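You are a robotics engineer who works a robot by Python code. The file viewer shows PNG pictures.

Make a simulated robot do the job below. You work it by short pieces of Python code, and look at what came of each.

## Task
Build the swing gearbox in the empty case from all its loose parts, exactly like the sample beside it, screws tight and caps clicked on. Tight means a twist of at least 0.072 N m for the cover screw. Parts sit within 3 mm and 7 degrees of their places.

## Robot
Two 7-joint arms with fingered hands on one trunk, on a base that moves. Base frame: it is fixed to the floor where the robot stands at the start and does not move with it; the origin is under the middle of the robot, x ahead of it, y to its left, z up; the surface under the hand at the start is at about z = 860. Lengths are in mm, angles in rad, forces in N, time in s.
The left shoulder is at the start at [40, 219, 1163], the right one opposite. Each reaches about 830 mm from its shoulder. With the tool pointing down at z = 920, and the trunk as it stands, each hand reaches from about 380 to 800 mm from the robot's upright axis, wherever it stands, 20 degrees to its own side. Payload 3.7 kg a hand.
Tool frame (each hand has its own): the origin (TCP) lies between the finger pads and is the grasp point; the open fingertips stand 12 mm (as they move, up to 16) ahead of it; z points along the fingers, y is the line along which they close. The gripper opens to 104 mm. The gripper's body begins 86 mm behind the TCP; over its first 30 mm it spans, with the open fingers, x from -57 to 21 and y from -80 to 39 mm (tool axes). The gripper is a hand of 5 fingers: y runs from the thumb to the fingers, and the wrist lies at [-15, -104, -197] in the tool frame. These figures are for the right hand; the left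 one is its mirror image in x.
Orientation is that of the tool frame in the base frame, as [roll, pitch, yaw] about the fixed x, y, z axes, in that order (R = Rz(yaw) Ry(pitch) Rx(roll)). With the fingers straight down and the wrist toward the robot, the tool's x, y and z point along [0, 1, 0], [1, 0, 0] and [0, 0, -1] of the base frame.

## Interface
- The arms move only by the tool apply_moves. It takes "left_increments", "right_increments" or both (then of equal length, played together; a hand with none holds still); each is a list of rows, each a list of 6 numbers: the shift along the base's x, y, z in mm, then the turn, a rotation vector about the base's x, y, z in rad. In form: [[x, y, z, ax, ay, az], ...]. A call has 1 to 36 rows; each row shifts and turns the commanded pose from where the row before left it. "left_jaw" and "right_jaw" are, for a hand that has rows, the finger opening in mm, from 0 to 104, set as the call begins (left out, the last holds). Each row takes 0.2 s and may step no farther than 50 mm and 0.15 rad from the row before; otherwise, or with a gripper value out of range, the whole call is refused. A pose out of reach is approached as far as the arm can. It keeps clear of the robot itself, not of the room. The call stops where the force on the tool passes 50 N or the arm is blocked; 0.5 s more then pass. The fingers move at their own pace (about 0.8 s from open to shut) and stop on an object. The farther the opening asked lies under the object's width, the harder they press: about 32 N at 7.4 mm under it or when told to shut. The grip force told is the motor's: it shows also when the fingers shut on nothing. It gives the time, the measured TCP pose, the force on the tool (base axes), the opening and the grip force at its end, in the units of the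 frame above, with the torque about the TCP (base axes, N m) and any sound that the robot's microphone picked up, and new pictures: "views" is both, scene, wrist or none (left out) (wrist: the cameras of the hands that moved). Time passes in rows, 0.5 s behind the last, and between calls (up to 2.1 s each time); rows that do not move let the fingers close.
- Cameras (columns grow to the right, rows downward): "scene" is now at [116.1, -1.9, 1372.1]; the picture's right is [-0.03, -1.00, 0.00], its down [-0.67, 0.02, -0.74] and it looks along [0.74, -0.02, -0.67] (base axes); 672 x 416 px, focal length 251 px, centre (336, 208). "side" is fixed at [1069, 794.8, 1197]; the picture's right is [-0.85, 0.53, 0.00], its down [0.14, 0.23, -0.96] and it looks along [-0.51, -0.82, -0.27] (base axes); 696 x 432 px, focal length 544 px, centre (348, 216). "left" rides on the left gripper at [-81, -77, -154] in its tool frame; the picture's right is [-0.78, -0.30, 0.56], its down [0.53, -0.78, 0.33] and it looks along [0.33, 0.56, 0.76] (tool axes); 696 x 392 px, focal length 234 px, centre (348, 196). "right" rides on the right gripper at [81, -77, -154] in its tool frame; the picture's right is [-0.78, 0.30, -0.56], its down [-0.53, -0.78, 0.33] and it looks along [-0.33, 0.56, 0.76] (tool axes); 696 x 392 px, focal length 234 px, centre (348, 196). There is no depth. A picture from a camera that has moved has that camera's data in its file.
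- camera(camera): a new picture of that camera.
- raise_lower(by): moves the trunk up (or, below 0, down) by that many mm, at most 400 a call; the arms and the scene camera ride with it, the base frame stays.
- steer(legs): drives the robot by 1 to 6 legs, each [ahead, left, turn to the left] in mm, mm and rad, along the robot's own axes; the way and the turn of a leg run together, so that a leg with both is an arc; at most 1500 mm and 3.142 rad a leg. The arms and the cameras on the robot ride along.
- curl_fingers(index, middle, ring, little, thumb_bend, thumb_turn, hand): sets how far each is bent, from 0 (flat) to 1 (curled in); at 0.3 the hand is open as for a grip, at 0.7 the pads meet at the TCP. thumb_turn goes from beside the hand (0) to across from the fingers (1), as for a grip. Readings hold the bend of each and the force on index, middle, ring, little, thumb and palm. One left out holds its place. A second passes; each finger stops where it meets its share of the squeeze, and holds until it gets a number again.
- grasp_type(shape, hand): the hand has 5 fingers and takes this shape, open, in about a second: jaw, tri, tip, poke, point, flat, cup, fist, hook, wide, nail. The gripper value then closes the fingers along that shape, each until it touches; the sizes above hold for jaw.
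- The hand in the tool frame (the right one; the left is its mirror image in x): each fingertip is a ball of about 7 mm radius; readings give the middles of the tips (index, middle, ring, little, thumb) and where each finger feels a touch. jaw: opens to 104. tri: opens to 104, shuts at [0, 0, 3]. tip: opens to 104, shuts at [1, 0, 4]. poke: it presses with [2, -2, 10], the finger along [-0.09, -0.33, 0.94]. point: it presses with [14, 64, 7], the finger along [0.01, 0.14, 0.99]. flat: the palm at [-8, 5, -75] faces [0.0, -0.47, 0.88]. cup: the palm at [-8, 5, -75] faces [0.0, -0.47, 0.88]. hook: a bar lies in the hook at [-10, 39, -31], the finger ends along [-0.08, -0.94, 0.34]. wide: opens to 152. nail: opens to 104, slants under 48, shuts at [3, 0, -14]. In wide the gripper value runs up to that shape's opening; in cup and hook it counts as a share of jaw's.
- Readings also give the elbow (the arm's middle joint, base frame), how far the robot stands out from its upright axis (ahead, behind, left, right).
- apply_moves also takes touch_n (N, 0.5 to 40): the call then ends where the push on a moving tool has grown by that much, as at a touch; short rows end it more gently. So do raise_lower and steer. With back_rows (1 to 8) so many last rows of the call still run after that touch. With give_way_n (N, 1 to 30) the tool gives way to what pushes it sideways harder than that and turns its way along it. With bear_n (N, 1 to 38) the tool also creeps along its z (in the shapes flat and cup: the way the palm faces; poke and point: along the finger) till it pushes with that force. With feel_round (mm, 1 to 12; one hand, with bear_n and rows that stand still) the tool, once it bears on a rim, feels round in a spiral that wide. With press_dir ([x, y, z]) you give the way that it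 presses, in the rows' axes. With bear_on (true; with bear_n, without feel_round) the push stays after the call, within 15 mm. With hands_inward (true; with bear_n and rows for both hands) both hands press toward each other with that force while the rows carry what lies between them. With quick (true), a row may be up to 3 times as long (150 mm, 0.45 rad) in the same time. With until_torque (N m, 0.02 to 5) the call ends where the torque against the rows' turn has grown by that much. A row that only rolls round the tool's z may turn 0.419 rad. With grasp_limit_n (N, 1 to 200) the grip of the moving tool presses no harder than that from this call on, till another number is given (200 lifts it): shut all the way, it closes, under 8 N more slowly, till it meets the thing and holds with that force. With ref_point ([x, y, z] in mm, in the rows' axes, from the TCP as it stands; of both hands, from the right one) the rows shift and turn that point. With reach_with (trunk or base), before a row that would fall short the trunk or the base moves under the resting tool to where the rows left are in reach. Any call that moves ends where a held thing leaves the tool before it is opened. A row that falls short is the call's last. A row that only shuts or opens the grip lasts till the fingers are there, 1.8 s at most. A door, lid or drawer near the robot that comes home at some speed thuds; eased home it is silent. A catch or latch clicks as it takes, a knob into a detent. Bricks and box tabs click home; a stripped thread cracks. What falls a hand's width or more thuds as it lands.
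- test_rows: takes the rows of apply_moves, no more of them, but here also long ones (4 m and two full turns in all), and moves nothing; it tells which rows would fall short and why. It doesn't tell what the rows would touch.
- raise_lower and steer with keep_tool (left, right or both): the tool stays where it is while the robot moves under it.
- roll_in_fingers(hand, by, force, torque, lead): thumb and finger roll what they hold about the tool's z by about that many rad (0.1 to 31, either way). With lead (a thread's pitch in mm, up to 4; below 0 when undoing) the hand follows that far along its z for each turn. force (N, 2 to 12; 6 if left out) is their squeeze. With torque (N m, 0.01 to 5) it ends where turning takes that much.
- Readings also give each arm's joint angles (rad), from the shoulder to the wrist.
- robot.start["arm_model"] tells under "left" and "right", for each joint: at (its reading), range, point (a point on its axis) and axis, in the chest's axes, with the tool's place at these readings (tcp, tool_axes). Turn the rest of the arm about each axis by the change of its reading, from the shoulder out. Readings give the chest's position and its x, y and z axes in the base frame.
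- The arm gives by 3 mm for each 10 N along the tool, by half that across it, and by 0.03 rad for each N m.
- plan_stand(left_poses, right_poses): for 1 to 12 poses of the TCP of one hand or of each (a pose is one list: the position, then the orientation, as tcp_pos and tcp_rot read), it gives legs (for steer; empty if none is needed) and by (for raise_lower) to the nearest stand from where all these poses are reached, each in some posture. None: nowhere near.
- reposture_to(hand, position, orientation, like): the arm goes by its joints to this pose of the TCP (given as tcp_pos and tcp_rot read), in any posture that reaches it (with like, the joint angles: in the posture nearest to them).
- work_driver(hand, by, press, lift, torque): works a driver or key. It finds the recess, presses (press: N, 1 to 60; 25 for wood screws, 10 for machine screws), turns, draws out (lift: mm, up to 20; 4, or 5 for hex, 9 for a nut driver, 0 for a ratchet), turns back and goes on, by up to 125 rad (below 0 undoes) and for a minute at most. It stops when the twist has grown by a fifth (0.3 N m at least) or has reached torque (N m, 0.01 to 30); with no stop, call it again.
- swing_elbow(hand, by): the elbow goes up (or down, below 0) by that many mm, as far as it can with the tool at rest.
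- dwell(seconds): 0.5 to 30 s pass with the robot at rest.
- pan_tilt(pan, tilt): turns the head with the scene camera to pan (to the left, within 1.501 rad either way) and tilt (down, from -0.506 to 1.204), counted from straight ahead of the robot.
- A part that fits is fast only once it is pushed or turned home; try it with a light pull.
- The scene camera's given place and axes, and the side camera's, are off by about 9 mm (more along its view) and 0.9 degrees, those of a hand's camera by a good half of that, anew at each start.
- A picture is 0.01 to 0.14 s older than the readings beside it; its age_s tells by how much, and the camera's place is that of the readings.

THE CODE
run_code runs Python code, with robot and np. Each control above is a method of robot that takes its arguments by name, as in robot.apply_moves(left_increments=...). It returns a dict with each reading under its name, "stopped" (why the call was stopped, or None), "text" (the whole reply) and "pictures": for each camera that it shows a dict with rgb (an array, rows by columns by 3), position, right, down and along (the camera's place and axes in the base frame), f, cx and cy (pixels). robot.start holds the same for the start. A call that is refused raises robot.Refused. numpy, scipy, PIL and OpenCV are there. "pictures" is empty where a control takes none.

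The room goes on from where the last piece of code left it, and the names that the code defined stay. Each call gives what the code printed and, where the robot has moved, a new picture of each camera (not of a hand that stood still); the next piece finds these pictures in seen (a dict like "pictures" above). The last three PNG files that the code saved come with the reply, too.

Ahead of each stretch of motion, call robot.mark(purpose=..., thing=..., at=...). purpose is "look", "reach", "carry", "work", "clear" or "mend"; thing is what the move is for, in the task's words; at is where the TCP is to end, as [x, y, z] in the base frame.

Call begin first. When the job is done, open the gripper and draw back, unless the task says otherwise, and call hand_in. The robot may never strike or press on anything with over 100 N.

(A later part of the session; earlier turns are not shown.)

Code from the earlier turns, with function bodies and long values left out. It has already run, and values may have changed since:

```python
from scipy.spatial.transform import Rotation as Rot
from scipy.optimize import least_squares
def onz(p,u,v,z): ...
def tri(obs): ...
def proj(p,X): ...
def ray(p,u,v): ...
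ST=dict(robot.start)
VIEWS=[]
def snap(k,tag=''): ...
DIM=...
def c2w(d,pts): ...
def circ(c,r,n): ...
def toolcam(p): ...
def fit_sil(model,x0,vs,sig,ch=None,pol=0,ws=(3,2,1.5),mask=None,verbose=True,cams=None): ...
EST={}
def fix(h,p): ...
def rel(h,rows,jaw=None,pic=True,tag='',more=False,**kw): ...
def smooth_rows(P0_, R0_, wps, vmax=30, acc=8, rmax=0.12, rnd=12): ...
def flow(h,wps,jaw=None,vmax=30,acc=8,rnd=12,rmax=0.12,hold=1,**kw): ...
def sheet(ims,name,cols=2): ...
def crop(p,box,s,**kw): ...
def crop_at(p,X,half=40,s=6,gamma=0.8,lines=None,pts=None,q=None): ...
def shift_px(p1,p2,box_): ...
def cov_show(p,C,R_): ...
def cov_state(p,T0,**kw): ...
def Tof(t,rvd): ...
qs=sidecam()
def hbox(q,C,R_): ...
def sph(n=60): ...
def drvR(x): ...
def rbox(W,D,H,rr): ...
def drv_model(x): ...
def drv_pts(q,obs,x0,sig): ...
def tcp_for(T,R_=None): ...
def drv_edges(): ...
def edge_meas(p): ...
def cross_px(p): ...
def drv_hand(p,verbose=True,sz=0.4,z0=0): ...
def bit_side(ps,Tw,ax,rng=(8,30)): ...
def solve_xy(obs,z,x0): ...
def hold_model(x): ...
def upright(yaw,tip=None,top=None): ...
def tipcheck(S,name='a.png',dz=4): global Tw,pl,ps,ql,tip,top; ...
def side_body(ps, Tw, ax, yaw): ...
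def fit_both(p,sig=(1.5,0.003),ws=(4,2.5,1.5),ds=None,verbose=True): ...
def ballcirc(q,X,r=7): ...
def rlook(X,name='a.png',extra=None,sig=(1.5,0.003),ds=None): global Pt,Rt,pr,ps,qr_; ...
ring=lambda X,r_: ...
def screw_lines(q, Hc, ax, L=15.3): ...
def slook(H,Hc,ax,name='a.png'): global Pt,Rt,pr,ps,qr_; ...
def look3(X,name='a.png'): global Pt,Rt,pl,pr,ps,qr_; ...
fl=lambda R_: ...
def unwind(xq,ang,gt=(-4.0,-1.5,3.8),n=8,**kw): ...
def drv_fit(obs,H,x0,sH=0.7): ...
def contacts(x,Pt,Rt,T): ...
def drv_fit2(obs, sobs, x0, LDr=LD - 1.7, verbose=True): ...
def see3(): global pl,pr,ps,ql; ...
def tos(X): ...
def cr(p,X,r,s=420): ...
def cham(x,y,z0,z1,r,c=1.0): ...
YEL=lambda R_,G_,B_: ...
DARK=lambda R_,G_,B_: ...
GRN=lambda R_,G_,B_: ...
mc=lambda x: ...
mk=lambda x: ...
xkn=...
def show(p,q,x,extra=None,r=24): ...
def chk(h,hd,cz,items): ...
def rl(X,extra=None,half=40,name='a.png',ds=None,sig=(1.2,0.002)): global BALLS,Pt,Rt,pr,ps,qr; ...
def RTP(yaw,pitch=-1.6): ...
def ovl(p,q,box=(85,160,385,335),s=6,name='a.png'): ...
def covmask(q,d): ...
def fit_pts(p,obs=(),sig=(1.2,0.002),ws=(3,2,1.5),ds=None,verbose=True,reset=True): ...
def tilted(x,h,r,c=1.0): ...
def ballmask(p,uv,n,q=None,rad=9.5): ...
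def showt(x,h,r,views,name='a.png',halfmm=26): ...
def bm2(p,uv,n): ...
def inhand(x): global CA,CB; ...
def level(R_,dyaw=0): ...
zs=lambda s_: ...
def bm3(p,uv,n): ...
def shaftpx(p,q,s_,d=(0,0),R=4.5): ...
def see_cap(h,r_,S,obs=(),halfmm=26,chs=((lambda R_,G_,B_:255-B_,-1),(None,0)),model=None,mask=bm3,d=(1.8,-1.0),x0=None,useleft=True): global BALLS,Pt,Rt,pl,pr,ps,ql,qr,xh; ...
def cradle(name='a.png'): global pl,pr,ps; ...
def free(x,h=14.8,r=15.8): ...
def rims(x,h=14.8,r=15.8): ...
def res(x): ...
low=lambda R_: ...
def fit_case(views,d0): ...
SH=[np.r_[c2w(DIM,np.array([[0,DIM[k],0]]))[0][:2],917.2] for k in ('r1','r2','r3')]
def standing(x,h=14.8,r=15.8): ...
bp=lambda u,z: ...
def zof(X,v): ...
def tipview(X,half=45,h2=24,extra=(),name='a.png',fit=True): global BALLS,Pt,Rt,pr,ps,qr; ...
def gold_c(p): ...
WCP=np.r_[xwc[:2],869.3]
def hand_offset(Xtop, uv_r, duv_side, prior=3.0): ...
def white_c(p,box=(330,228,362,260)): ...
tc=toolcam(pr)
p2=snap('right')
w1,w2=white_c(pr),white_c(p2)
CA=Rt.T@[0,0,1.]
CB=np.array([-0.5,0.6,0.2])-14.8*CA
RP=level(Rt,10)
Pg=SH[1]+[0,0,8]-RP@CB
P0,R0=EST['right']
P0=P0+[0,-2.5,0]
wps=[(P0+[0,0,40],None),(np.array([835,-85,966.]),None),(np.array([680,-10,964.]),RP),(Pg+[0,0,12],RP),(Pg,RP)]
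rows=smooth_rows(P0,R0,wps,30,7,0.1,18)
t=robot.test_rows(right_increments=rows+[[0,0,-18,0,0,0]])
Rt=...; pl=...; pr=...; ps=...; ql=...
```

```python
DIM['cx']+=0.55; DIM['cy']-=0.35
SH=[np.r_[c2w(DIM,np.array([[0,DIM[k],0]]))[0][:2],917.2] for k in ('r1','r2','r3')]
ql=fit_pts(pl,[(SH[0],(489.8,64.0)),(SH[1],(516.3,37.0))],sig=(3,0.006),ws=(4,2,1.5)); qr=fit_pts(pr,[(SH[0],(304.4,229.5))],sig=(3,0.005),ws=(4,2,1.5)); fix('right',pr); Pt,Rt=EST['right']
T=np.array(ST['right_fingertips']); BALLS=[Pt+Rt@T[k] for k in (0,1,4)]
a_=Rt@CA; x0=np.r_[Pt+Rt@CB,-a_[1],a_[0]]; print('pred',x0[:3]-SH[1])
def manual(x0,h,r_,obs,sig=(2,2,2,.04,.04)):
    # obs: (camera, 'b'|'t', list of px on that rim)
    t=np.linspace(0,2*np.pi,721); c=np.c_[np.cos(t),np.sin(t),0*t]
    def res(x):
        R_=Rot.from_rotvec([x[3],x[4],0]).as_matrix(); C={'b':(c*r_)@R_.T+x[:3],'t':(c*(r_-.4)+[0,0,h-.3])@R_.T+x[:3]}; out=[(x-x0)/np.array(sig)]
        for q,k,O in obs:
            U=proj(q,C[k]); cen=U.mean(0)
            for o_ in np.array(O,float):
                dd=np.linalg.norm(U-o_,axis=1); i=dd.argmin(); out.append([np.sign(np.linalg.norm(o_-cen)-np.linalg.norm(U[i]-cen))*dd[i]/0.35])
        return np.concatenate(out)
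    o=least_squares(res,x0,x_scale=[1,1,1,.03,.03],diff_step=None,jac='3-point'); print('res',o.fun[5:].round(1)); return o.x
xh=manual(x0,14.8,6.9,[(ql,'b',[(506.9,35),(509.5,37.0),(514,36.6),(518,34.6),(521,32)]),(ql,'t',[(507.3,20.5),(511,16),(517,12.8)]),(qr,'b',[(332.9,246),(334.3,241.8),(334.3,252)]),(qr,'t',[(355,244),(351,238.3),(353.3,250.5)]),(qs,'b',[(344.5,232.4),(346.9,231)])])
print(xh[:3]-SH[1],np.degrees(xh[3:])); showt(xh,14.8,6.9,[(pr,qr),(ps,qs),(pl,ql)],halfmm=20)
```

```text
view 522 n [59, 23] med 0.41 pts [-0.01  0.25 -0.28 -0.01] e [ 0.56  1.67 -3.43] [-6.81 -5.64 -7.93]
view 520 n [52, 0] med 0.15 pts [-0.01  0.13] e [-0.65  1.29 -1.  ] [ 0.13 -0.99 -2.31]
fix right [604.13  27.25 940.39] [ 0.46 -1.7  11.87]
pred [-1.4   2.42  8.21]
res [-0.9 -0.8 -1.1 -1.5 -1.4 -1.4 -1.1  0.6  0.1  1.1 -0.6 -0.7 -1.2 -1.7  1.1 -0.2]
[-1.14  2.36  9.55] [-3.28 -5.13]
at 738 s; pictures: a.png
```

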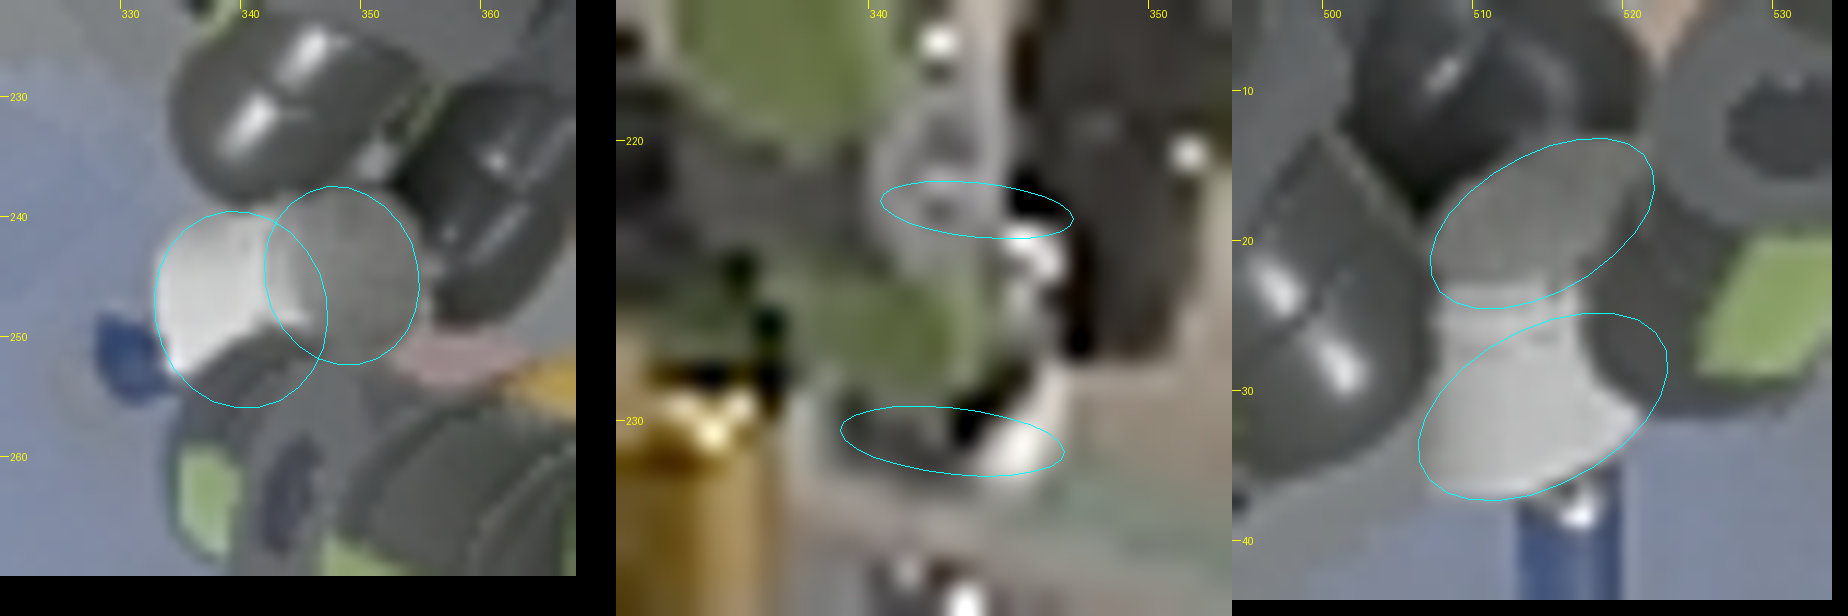

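```python
OB=[(ql,'b',[(506.9,35),(509.5,37.0),(514,36.6),(518,34.6),(521,32)]),(ql,'t',[(507.3,20.5),(511,16),(517,12.8)]),(qr,'b',[(332.9,246),(334.3,241.8),(334.3,252)]),(qr,'t',[(355,244),(351,238.3),(353.3,250.5)]),(qs,'b',[(344.5,232.4),(346.9,231)])]
for h_,r_ in ((14.8,6.55),(14.3,6.55),(14.3,6.8)):
    x=manual(x0,h_,r_,OB); print(h_,r_,x[:3]-SH[1],np.degrees(x[3:]))
g=[v for v in VIEWS if v['cam']=='right'][-3]
sheet([crop(g,(322,222,366,266),18,gamma=0.7),crop(pr,(322,222,366,266),18,gamma=0.7)],'a.png',2); print(g['id'],pr['id'])
```

```text
res [-0.5 -0.3 -0.4 -0.8 -0.6 -0.9 -0.5  1.5  0.2  1.2  0.1 -0.3 -0.9 -0.9  1.4 -0.4]
14.8 6.55 [-1.33  2.75  9.43] [-0.43 -2.51]
res [-0.4  0.1  0.1 -0.4 -0.4 -0.8  0.   2.2  0.3  1.2  0.1  0.2 -0.7 -0.6  1.9 -0.4]
14.3 6.55 [-1.54  2.88  9.72] [ 0.17 -1.25]
res [-0.7 -0.3 -0.4 -0.9 -1.  -1.3 -0.4  1.6  0.2  1.1 -0.2 -0.3 -1.2 -1.3  1.5 -0.6]
14.3 6.8 [-1.33  2.55  9.67] [-1.75 -2.83]
518 520
at 738 s; pictures: a.png
```

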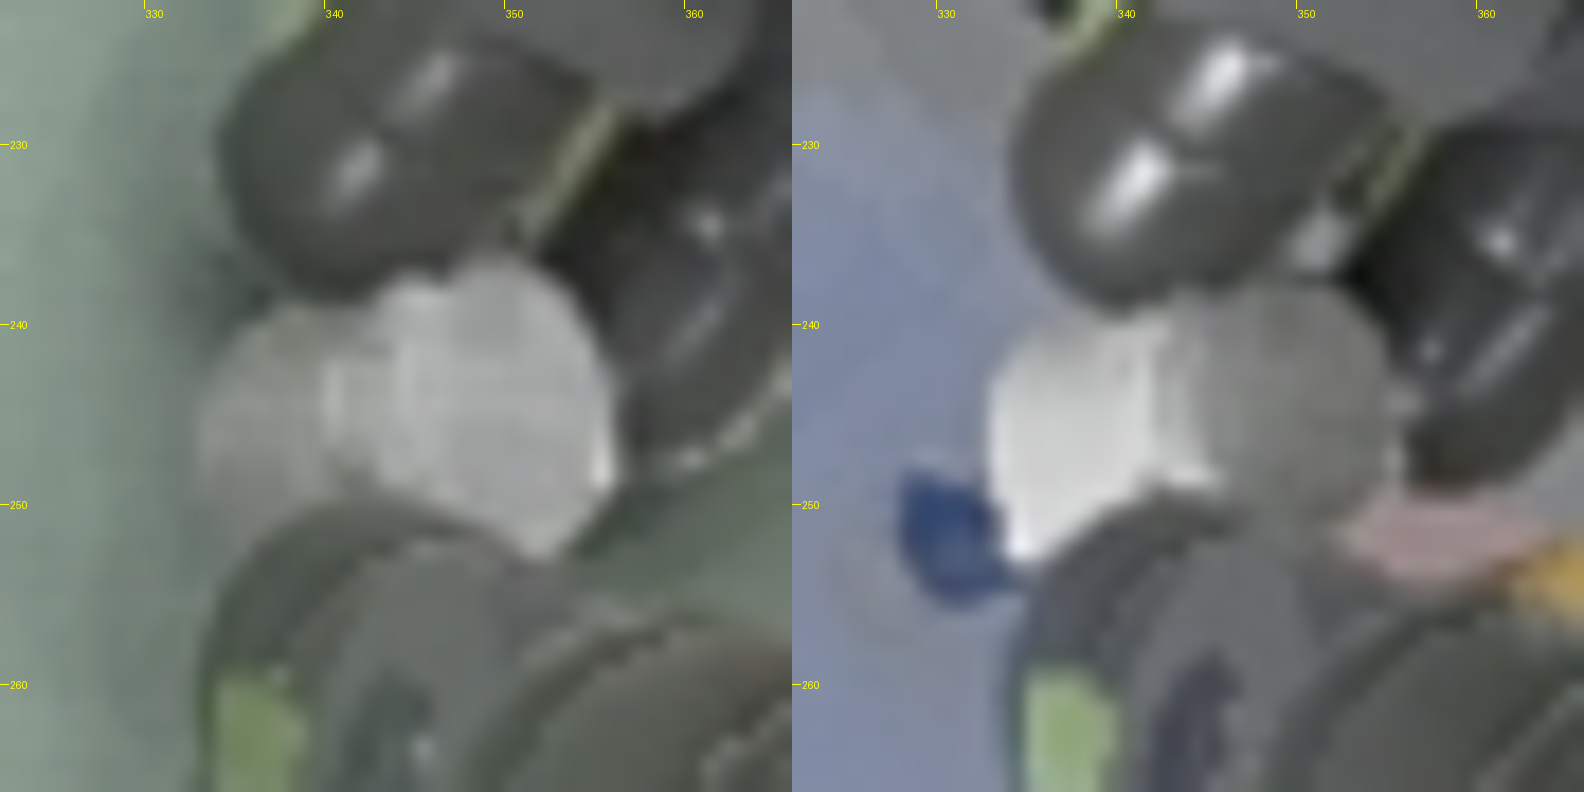

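```python
import inspect
robot.mark(purpose='carry',thing='white cap',at=[605.8,27,926])
r=rel('right',[[0.55,-1.0,-3.0],[0.55,-1.0,-3.0],[0,0,0]],pic=False)
see_cap('right' and 14.8,6.8,SH[1],chs=((None,0),),halfmm=22)
```

```text
right t 738.6 stop None tcp [607.2  26.2 933.3] rot [ 0.46 -1.6  12.04] F [-0.9, -0.4, 0.3] M [-0.01, 0.02, 0.03] gap 5.2 grip 4.3 ff [1.8, 3.0, 0.0, 0.0, 4.1, 0.0] tips [9.5, 8.9, 3.8] [-0.5, -11.3, 4.0]
  extra {'right_touch': [[5.8, 4.7, 4.1], [-4.9, 5.1, 3.8], None, None, [-1.4, -6.1, 4.9]]}
   est [606.21  25.72 933.85] [ 0.46 -1.65 11.95] cmd [605.23  25.25 934.39]
fix right [606.    24.6  933.97] [ 0.38 -1.5  11.93]
predicted [ 0.43 -0.25  1.79] [-0.1   0.12]
   fit [ 0.31 -0.33  2.82] [ 0.56 -1.15]
at 739 s; pictures: scene, right, side, a.png
```

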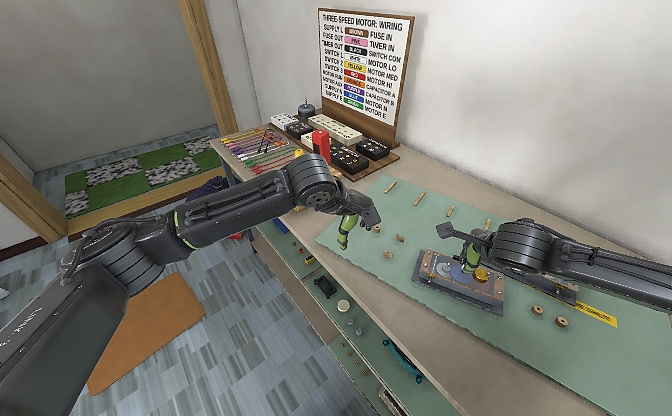

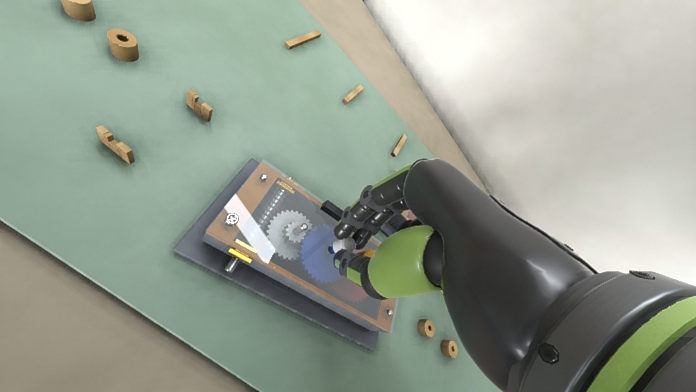

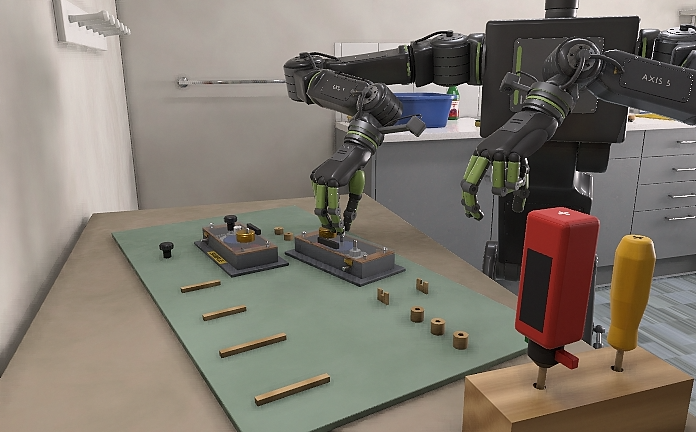

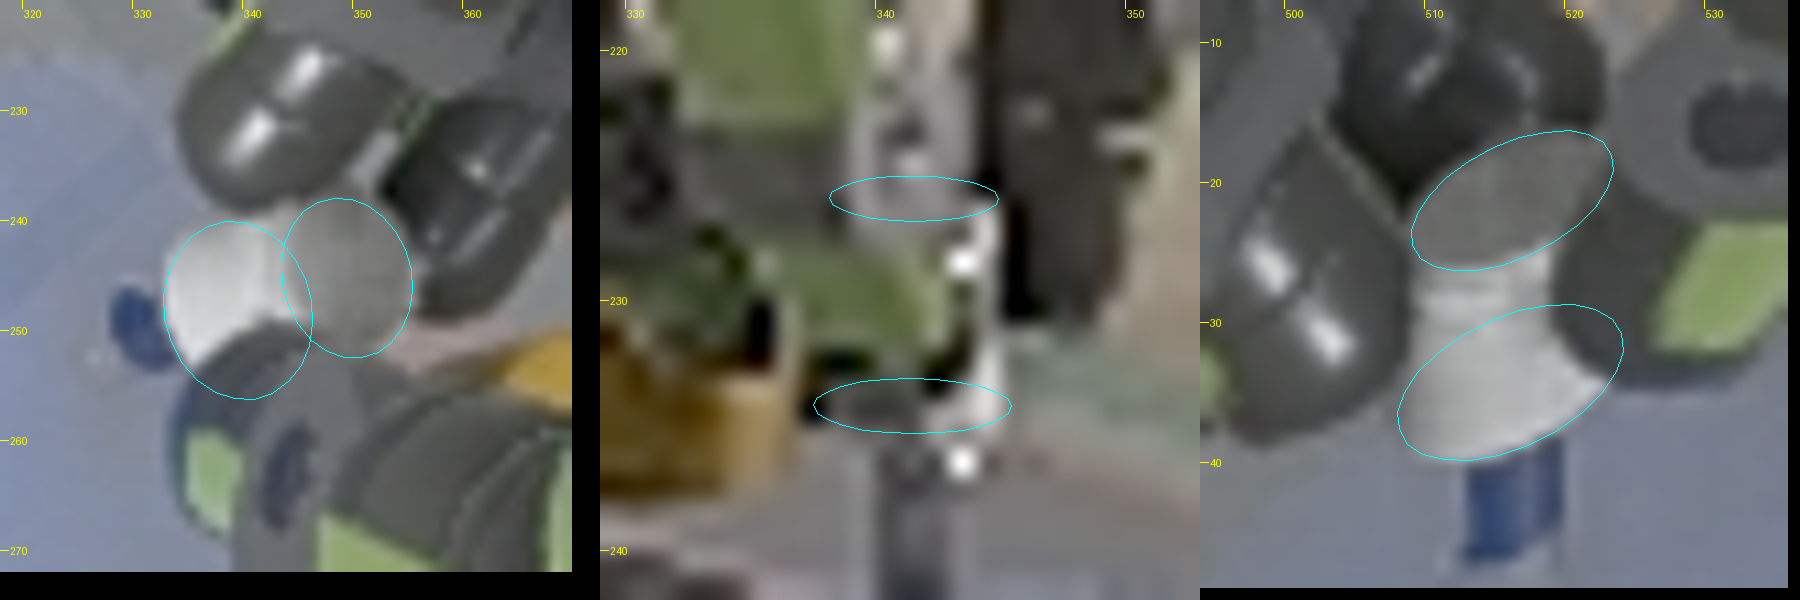

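```python
robot.mark(purpose='carry',thing='white cap',at=[606,24.8,923.5])
r=rel('right',[[-0.05,0.1,-1.5]]*2+[[0,0,-1.5]]*5+[[0,0,0]],pic=False,touch_n=2.5)
see_cap(14.8,6.8,SH[1],chs=((None,0),),halfmm=22)
```

```text
right t 741.2 stop None tcp [607.5  27.7 923.3] rot [ 0.46 -1.6  12.15] F [-0.1, 0.2, 0.2] M [-0.03, -0.01, -0.02] gap 3.2 grip 2.6 ff [1.9, 1.2, 0.0, 0.0, 2.6, 0.0] tips [7.7, 7.4, 3.9] [-0.9, -9.6, 2.8]
  extra {'right_touch': [[5.9, 3.9, 3.3], [-5.5, 4.4, 3.9], None, None, [-0.4, -6.0, 2.7]]}
   est [606.7   26.25 923.39] [ 0.42 -1.55 12.04] cmd [605.9   24.8  923.47]
fix right [605.74  25.3  924.13] [ 0.46 -1.65 11.91]
predicted [ 0.21  0.47 -8.06] [-0.01 -0.02]
   fit [ 0.8  -0.37 -8.51] [0.24 0.35]
at 742 s; pictures: scene, right, side, a.png
```

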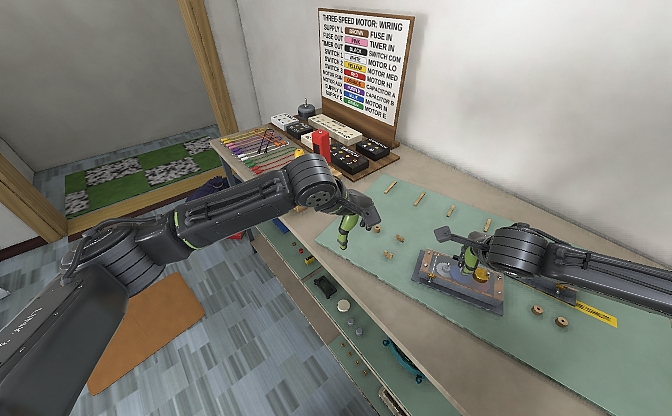

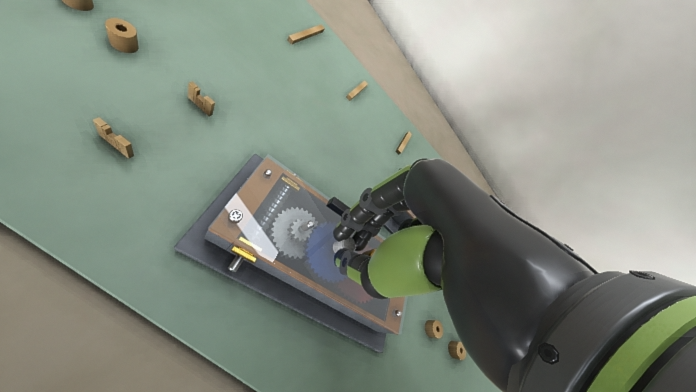

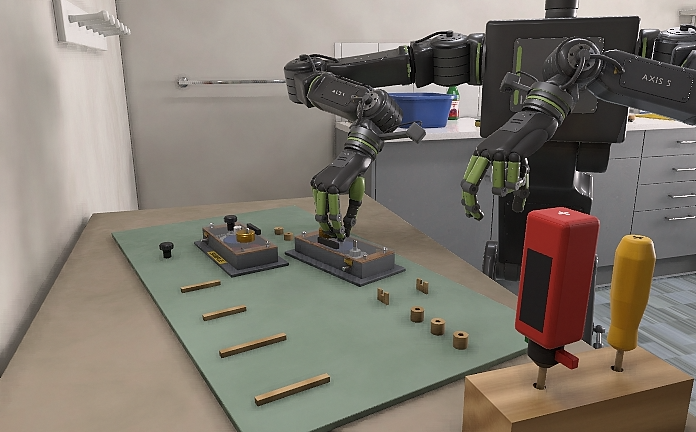

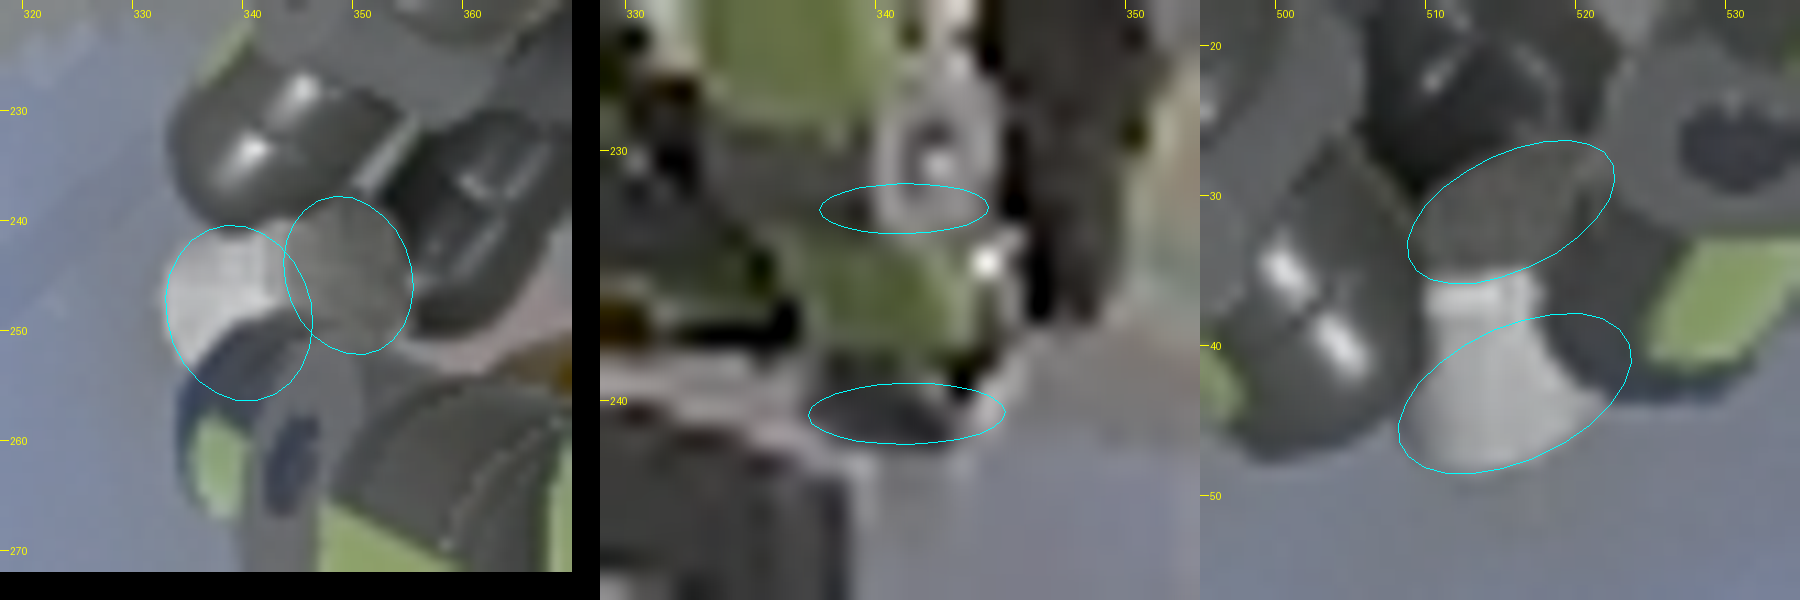

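```python
robot.mark(purpose='clear',thing='white cap',at=[606,25,960])
r=rel('right',[[0,0,0],[0,0,0],[0,0,2],[0,0,6],[0,0,12]],jaw=18,pic=False)
pl=snap('left'); ps=snap('side'); pr=snap('right'); qr=fit_pts(pr); fix('right',pr)
x=fit_sil(lambda x:tilted(x,14.8,6.8,0.9),np.r_[SH[1]+[0,0,-8.5],0,0],[pr,ps,pl],[2,2,2,.03,.03],ch=None,pol=0,cams=[qr,qs,ql],ws=(2,1.5),verbose=False); print(x[:3]-SH[1],np.degrees(x[3:]))
showt(x,14.8,6.8,[(pr,qr),(ps,qs),(pl,ql)],halfmm=30)
```

```text
right t 744.1 stop None tcp [607.1  26.1 942.3] rot [ 0.46 -1.6  12.04] F [0.2, 0.8, 0.1] M [0.0, 0.02, -0.02] gap 18.7 grip 0.0 ff [0.1, 0.0, 0.1, 0.0, 0.0, 0.1] tips [9.4, 16.0, 4.1] [0.5, -17.9, 2.8]
   est [606.42  25.7  943.21] [ 0.46 -1.62 11.97] cmd [605.74  25.3  944.13]
view 531 n [52, 0] med 0.1 pts [] e [-0.3  -0.7   0.41] [-0.96  0.08 -0.12]
fix right [606.6   24.52 942.89] [ 0.49 -1.57 11.83]
[ 0.24 -0.13 -8.05] [-1.35 -1.74]
at 744 s; pictures: scene, right, side, a.png
```

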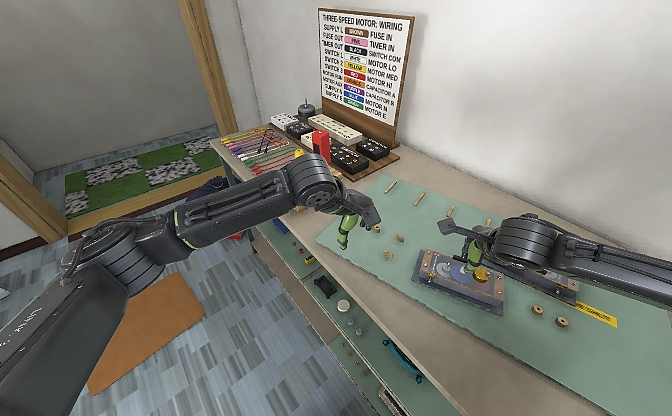

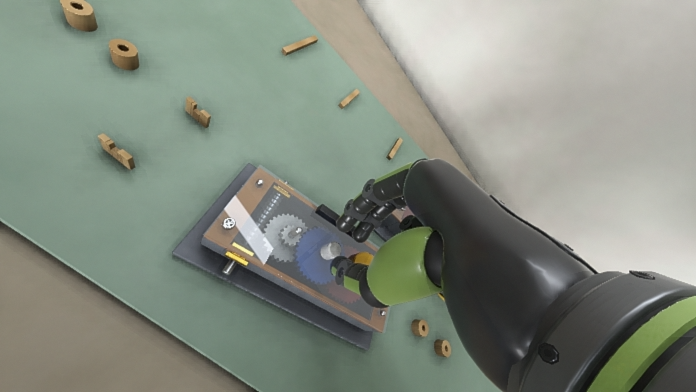

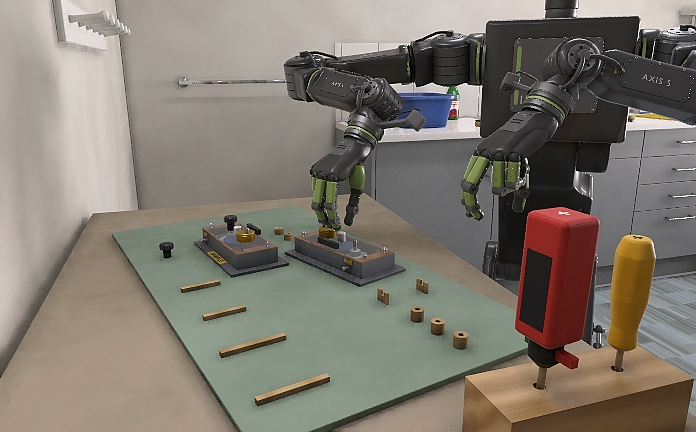

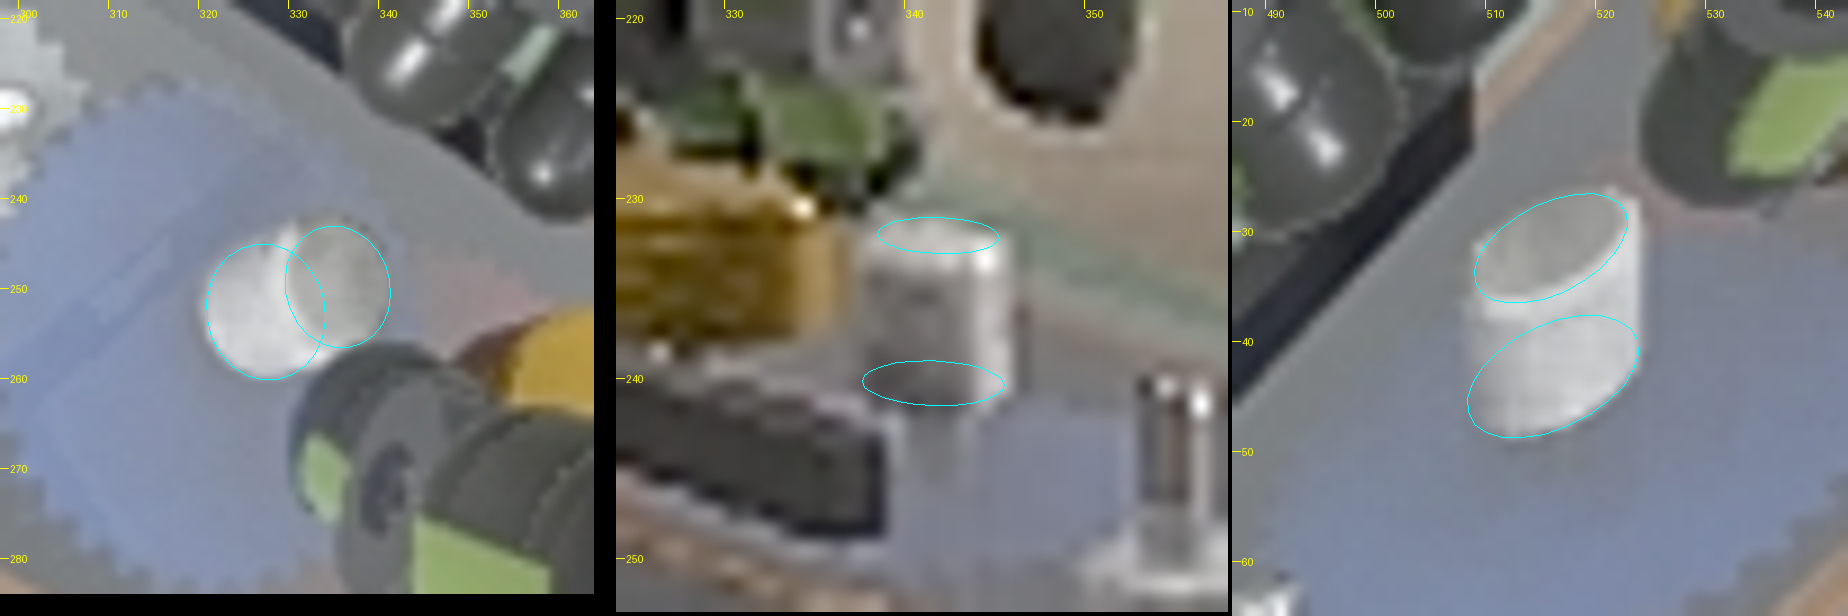

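```python
KN=np.array([xkn[0],xkn[1],xkn[3]])
wps=[(np.array([615,18,980.]),None),(np.array([850,-159,980.]),RTP(2)),(np.array([KN[0],KN[1],922.]),RTP(2))]
P_,R_=EST['right']; rows=smooth_rows(P_,R_,wps,40,10,0.12,20)
t=robot.test_rows(right_increments=[list(map(float,x)) for x in rows]+[[0,0,-30,0,0,0]]); print(len(rows),t['text'][:600])
```

```text
13 every row is in reach
right fingertips at the last pose, as now bent (base frame): [[874.0, -153.0, 888.0], [874.0, -171.0, 888.0], [850.0, -188.0, 948.0], [849.0, -199.0, 954.0], [840.0, -163.0, 888.0]]
at 744 s; pictures: scene, side
```

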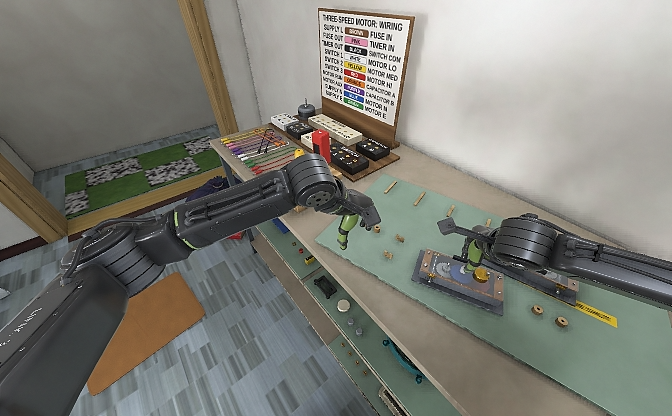

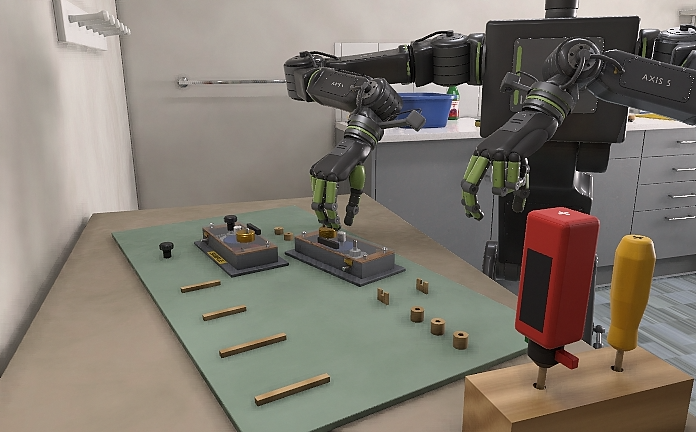

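```python
robot.mark(purpose='reach',thing='black knob',at=[858,-164.7,893])
r=flow('right',wps,jaw=42,vmax=40,acc=10,rnd=20,pic=False)
Lk=[ring([KN[0],KN[1],xkn[3]],xkn[4]),ring([KN[0],KN[1],xkn[2]],xkn[4]),ring([KN[0],KN[1],869.3],xkn[5])]
tipview(KN,half=45,h2=24,extra=Lk,fit=True)
```

```text
rows 14
right t 747.4 stop None tcp [ 860.2 -162.   921.3] rot [-0.08 -2.04  2.13] F [0.4, -0.1, -0.3] M [0.04, 0.0, -0.02] gap 41.1 grip 0.1 ff [0.0, 0.0, 0.0, 0.1, 0.0, 0.0] tips [9.7, 28.0, 4.4] [0.5, -28.2, 3.0]
   est [ 860.2 -162.   921.3] [-0.08 -2.04  2.13] cmd [ 857.99 -164.72  922.  ]
view 532 n [0, 32] med 0.53 pts [] e [ 0.68  0.3  -0.78] [ 0.61 -0.35 -2.95]
cam tcp [ 858.28 -163.48  919.61] balls rel [array([28. , 12. , 21.8]), array([28.3, -6.3, 21.9]), array([-27.8,   0.7,  21.3])]
at 747 s; pictures: scene, right, side, a.png
```

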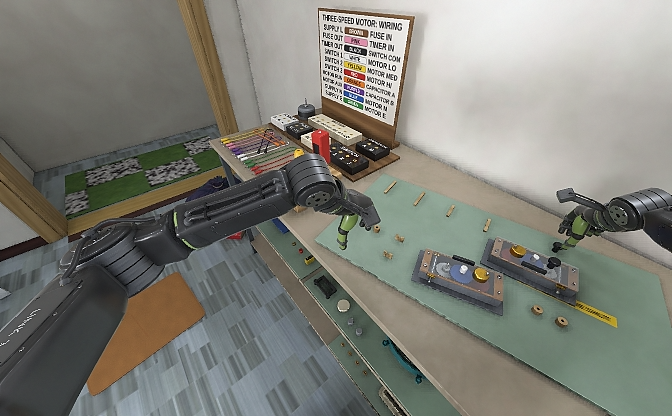

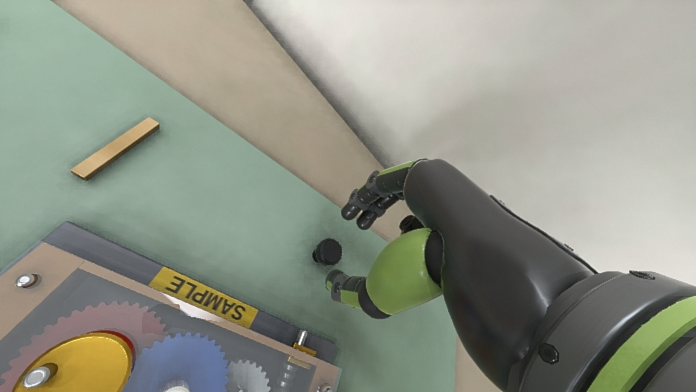

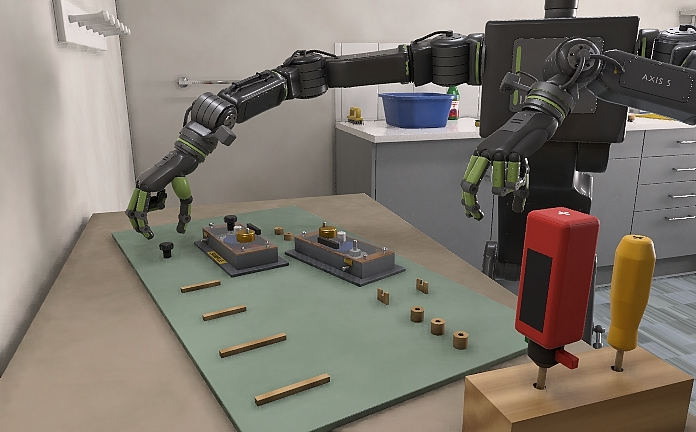

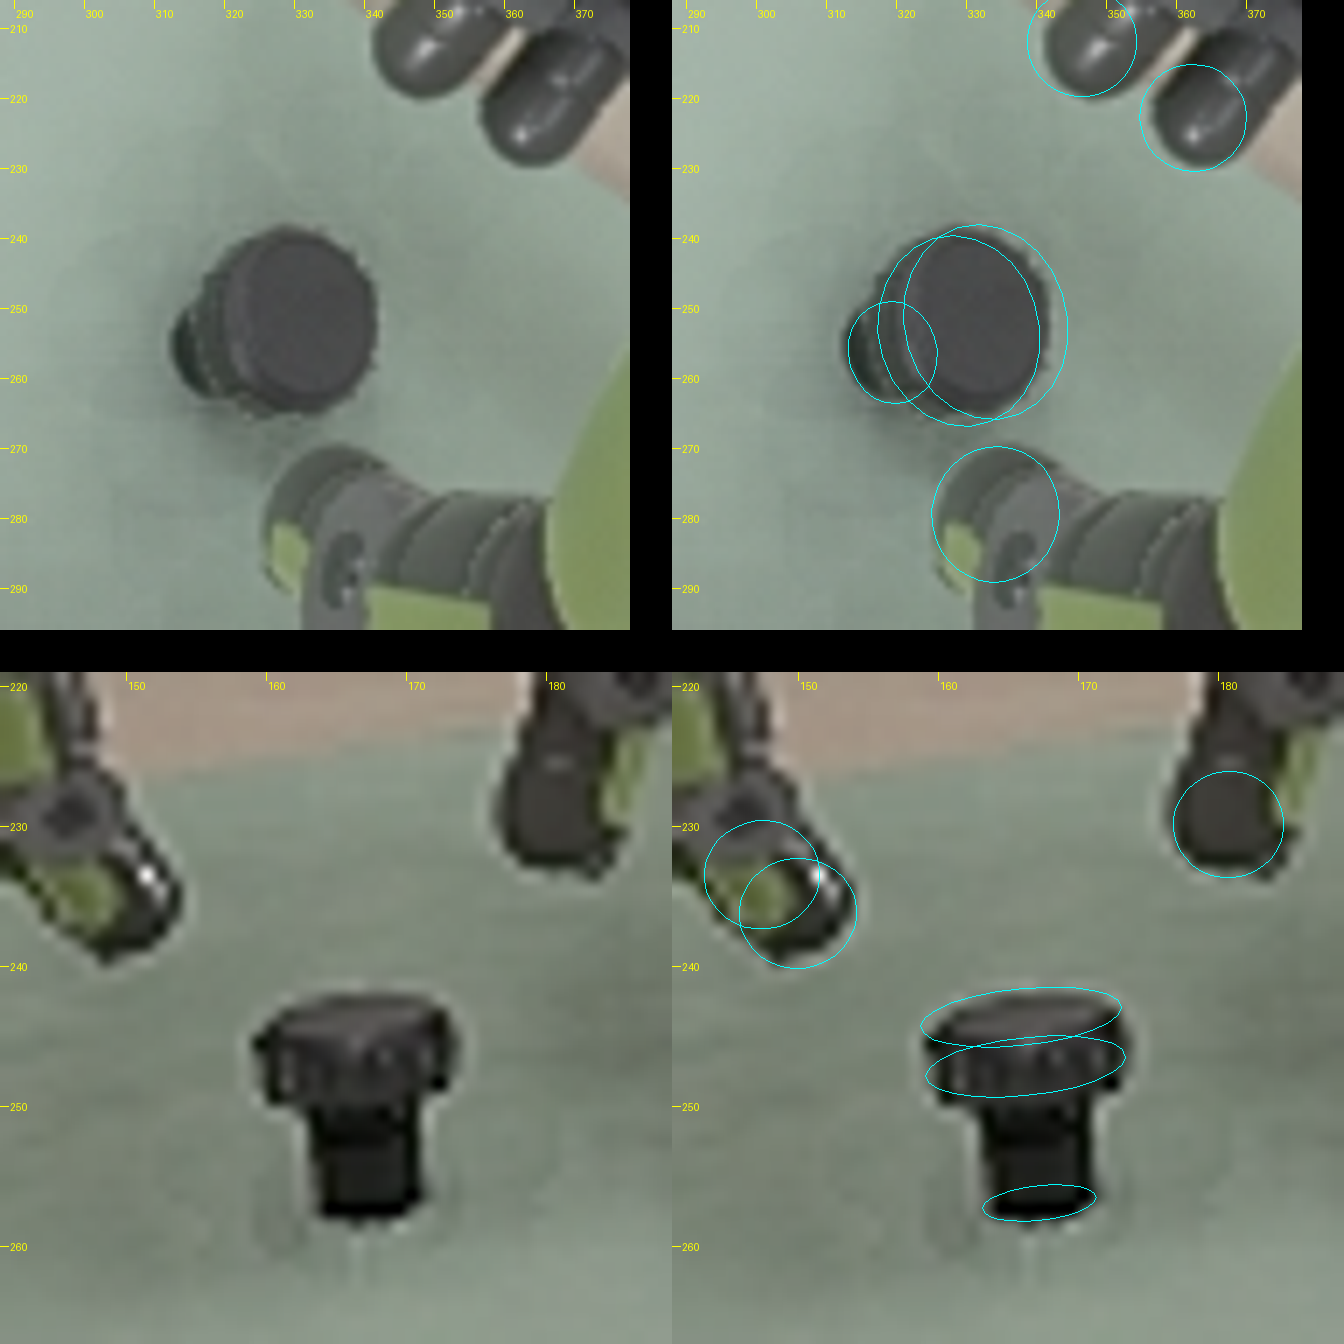

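```python
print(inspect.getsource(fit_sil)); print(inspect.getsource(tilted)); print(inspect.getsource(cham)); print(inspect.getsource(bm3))
for zt in (892.5,893.5,894.5):
    X=onz(qs,166.2,243.5,zt) if False else None
Xt=tri([(qr,(330.7,251.5)),(qs,(166.1,243.5))]) if False else None
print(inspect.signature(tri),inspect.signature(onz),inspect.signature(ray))
sheet([crop_at(pr,KN-[0,0,8],24,28,gamma=0.5),crop_at(ps,KN-[0,0,10],12,50,q=qs,gamma=0.5)],'a.png',2) if False else sheet([crop_at(pr,KN-[0,0,8],22,20,gamma=0.5),crop_at(ps,KN-[0,0,10],12,36,q=qs,gamma=0.5)],'a.png',2)
```

```text
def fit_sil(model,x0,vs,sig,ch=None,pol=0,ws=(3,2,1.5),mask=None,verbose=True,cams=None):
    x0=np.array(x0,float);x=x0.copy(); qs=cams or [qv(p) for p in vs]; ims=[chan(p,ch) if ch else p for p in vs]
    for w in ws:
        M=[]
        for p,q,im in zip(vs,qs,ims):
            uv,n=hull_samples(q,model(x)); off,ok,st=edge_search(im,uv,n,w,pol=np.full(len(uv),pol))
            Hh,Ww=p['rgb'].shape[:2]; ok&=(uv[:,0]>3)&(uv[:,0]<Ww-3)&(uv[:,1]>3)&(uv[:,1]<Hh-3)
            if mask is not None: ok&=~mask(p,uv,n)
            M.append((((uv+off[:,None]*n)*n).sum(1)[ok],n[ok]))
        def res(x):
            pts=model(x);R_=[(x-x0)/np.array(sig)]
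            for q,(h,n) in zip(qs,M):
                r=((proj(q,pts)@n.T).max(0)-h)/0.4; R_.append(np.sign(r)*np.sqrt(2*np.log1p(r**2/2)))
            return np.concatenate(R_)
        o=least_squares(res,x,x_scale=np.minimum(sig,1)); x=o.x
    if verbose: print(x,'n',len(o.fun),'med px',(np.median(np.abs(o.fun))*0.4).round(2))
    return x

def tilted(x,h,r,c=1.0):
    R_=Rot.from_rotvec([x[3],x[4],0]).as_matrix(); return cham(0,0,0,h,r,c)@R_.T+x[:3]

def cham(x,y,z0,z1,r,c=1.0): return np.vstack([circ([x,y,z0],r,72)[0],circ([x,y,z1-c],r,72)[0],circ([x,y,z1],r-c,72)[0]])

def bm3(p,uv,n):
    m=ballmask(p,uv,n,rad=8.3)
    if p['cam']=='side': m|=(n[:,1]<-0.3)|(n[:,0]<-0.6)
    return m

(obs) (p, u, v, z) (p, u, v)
at 747 s; pictures: a.png
```

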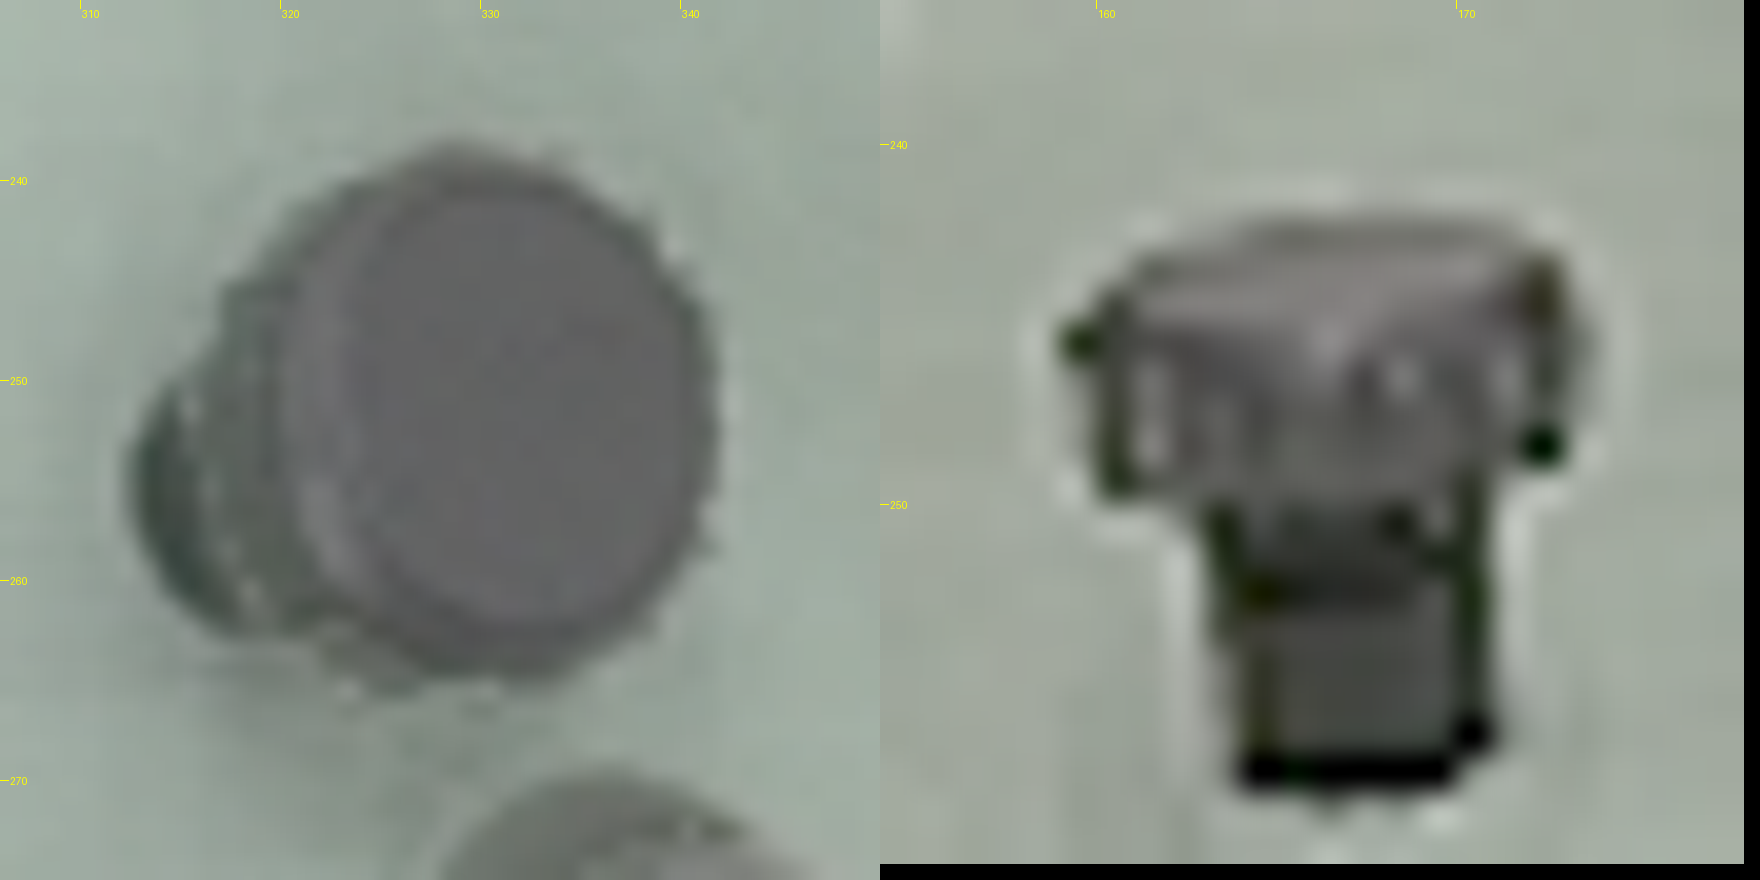

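```python
def knob_local(rh=11.5,z1=15.,z3=24.,rs=6.8,c=1.8):
    return np.vstack([circ([0,0,0],rs,72)[0],circ([0,0,z1],rh,72)[0],circ([0,0,z3-c],rh,72)[0],circ([0,0,z3],rh-c,72)[0]])
# move the right camera up by 1 mm (the side picture shows the hand that much higher)
q2=dict(qr); q2['position']=qr['position']+np.array([0,0,1.0])
xk=fit_sil(lambda x:knob_local(x[3],x[4],x[5],x[6])+x[:3],[858,-164.2,869.5,11.5,15,24,6.8],[pr,ps],[2,2,1.5,.7,1.5,1.5,.3],ch=None,pol=0,cams=[q2,qs],ws=(2,1.5,1.2))
def knob_lines(x,par):
    R_=Rot.from_rotvec([x[3],x[4],0]).as_matrix(); rh,z1,z3,rs=par
    return [ring([0,0,z_],r_)@R_.T+x[:3] for z_,r_ in((0,rs),(z1,rh),(z3-1.8,rh),(z3,rh-1.8))]
KP=xk[3:7]; L=knob_lines(np.r_[xk[:3],0,0],KP)
sheet([crop_at(pr,KN-[0,0,8],22,20,gamma=0.5,lines=[proj(q2,l) for l in L]),crop_at(ps,KN-[0,0,10],12,36,q=qs,gamma=0.5,lines=[proj(qs,l) for l in L])],'a.png',2)
print('hand',Pt+[0,0,1],'knob',xk[:3],'rel',xk[:3]-(Pt+[0,0,1]))
```

```text
[ 858.13 -163.64  869.68   11.69   17.06   25.2     6.39] n 98 med px 0.19
hand [ 858.28 -163.48  920.61] knob [ 858.13 -163.64  869.68] rel [ -0.15  -0.17 -50.92]
at 747 s; pictures: a.png
```

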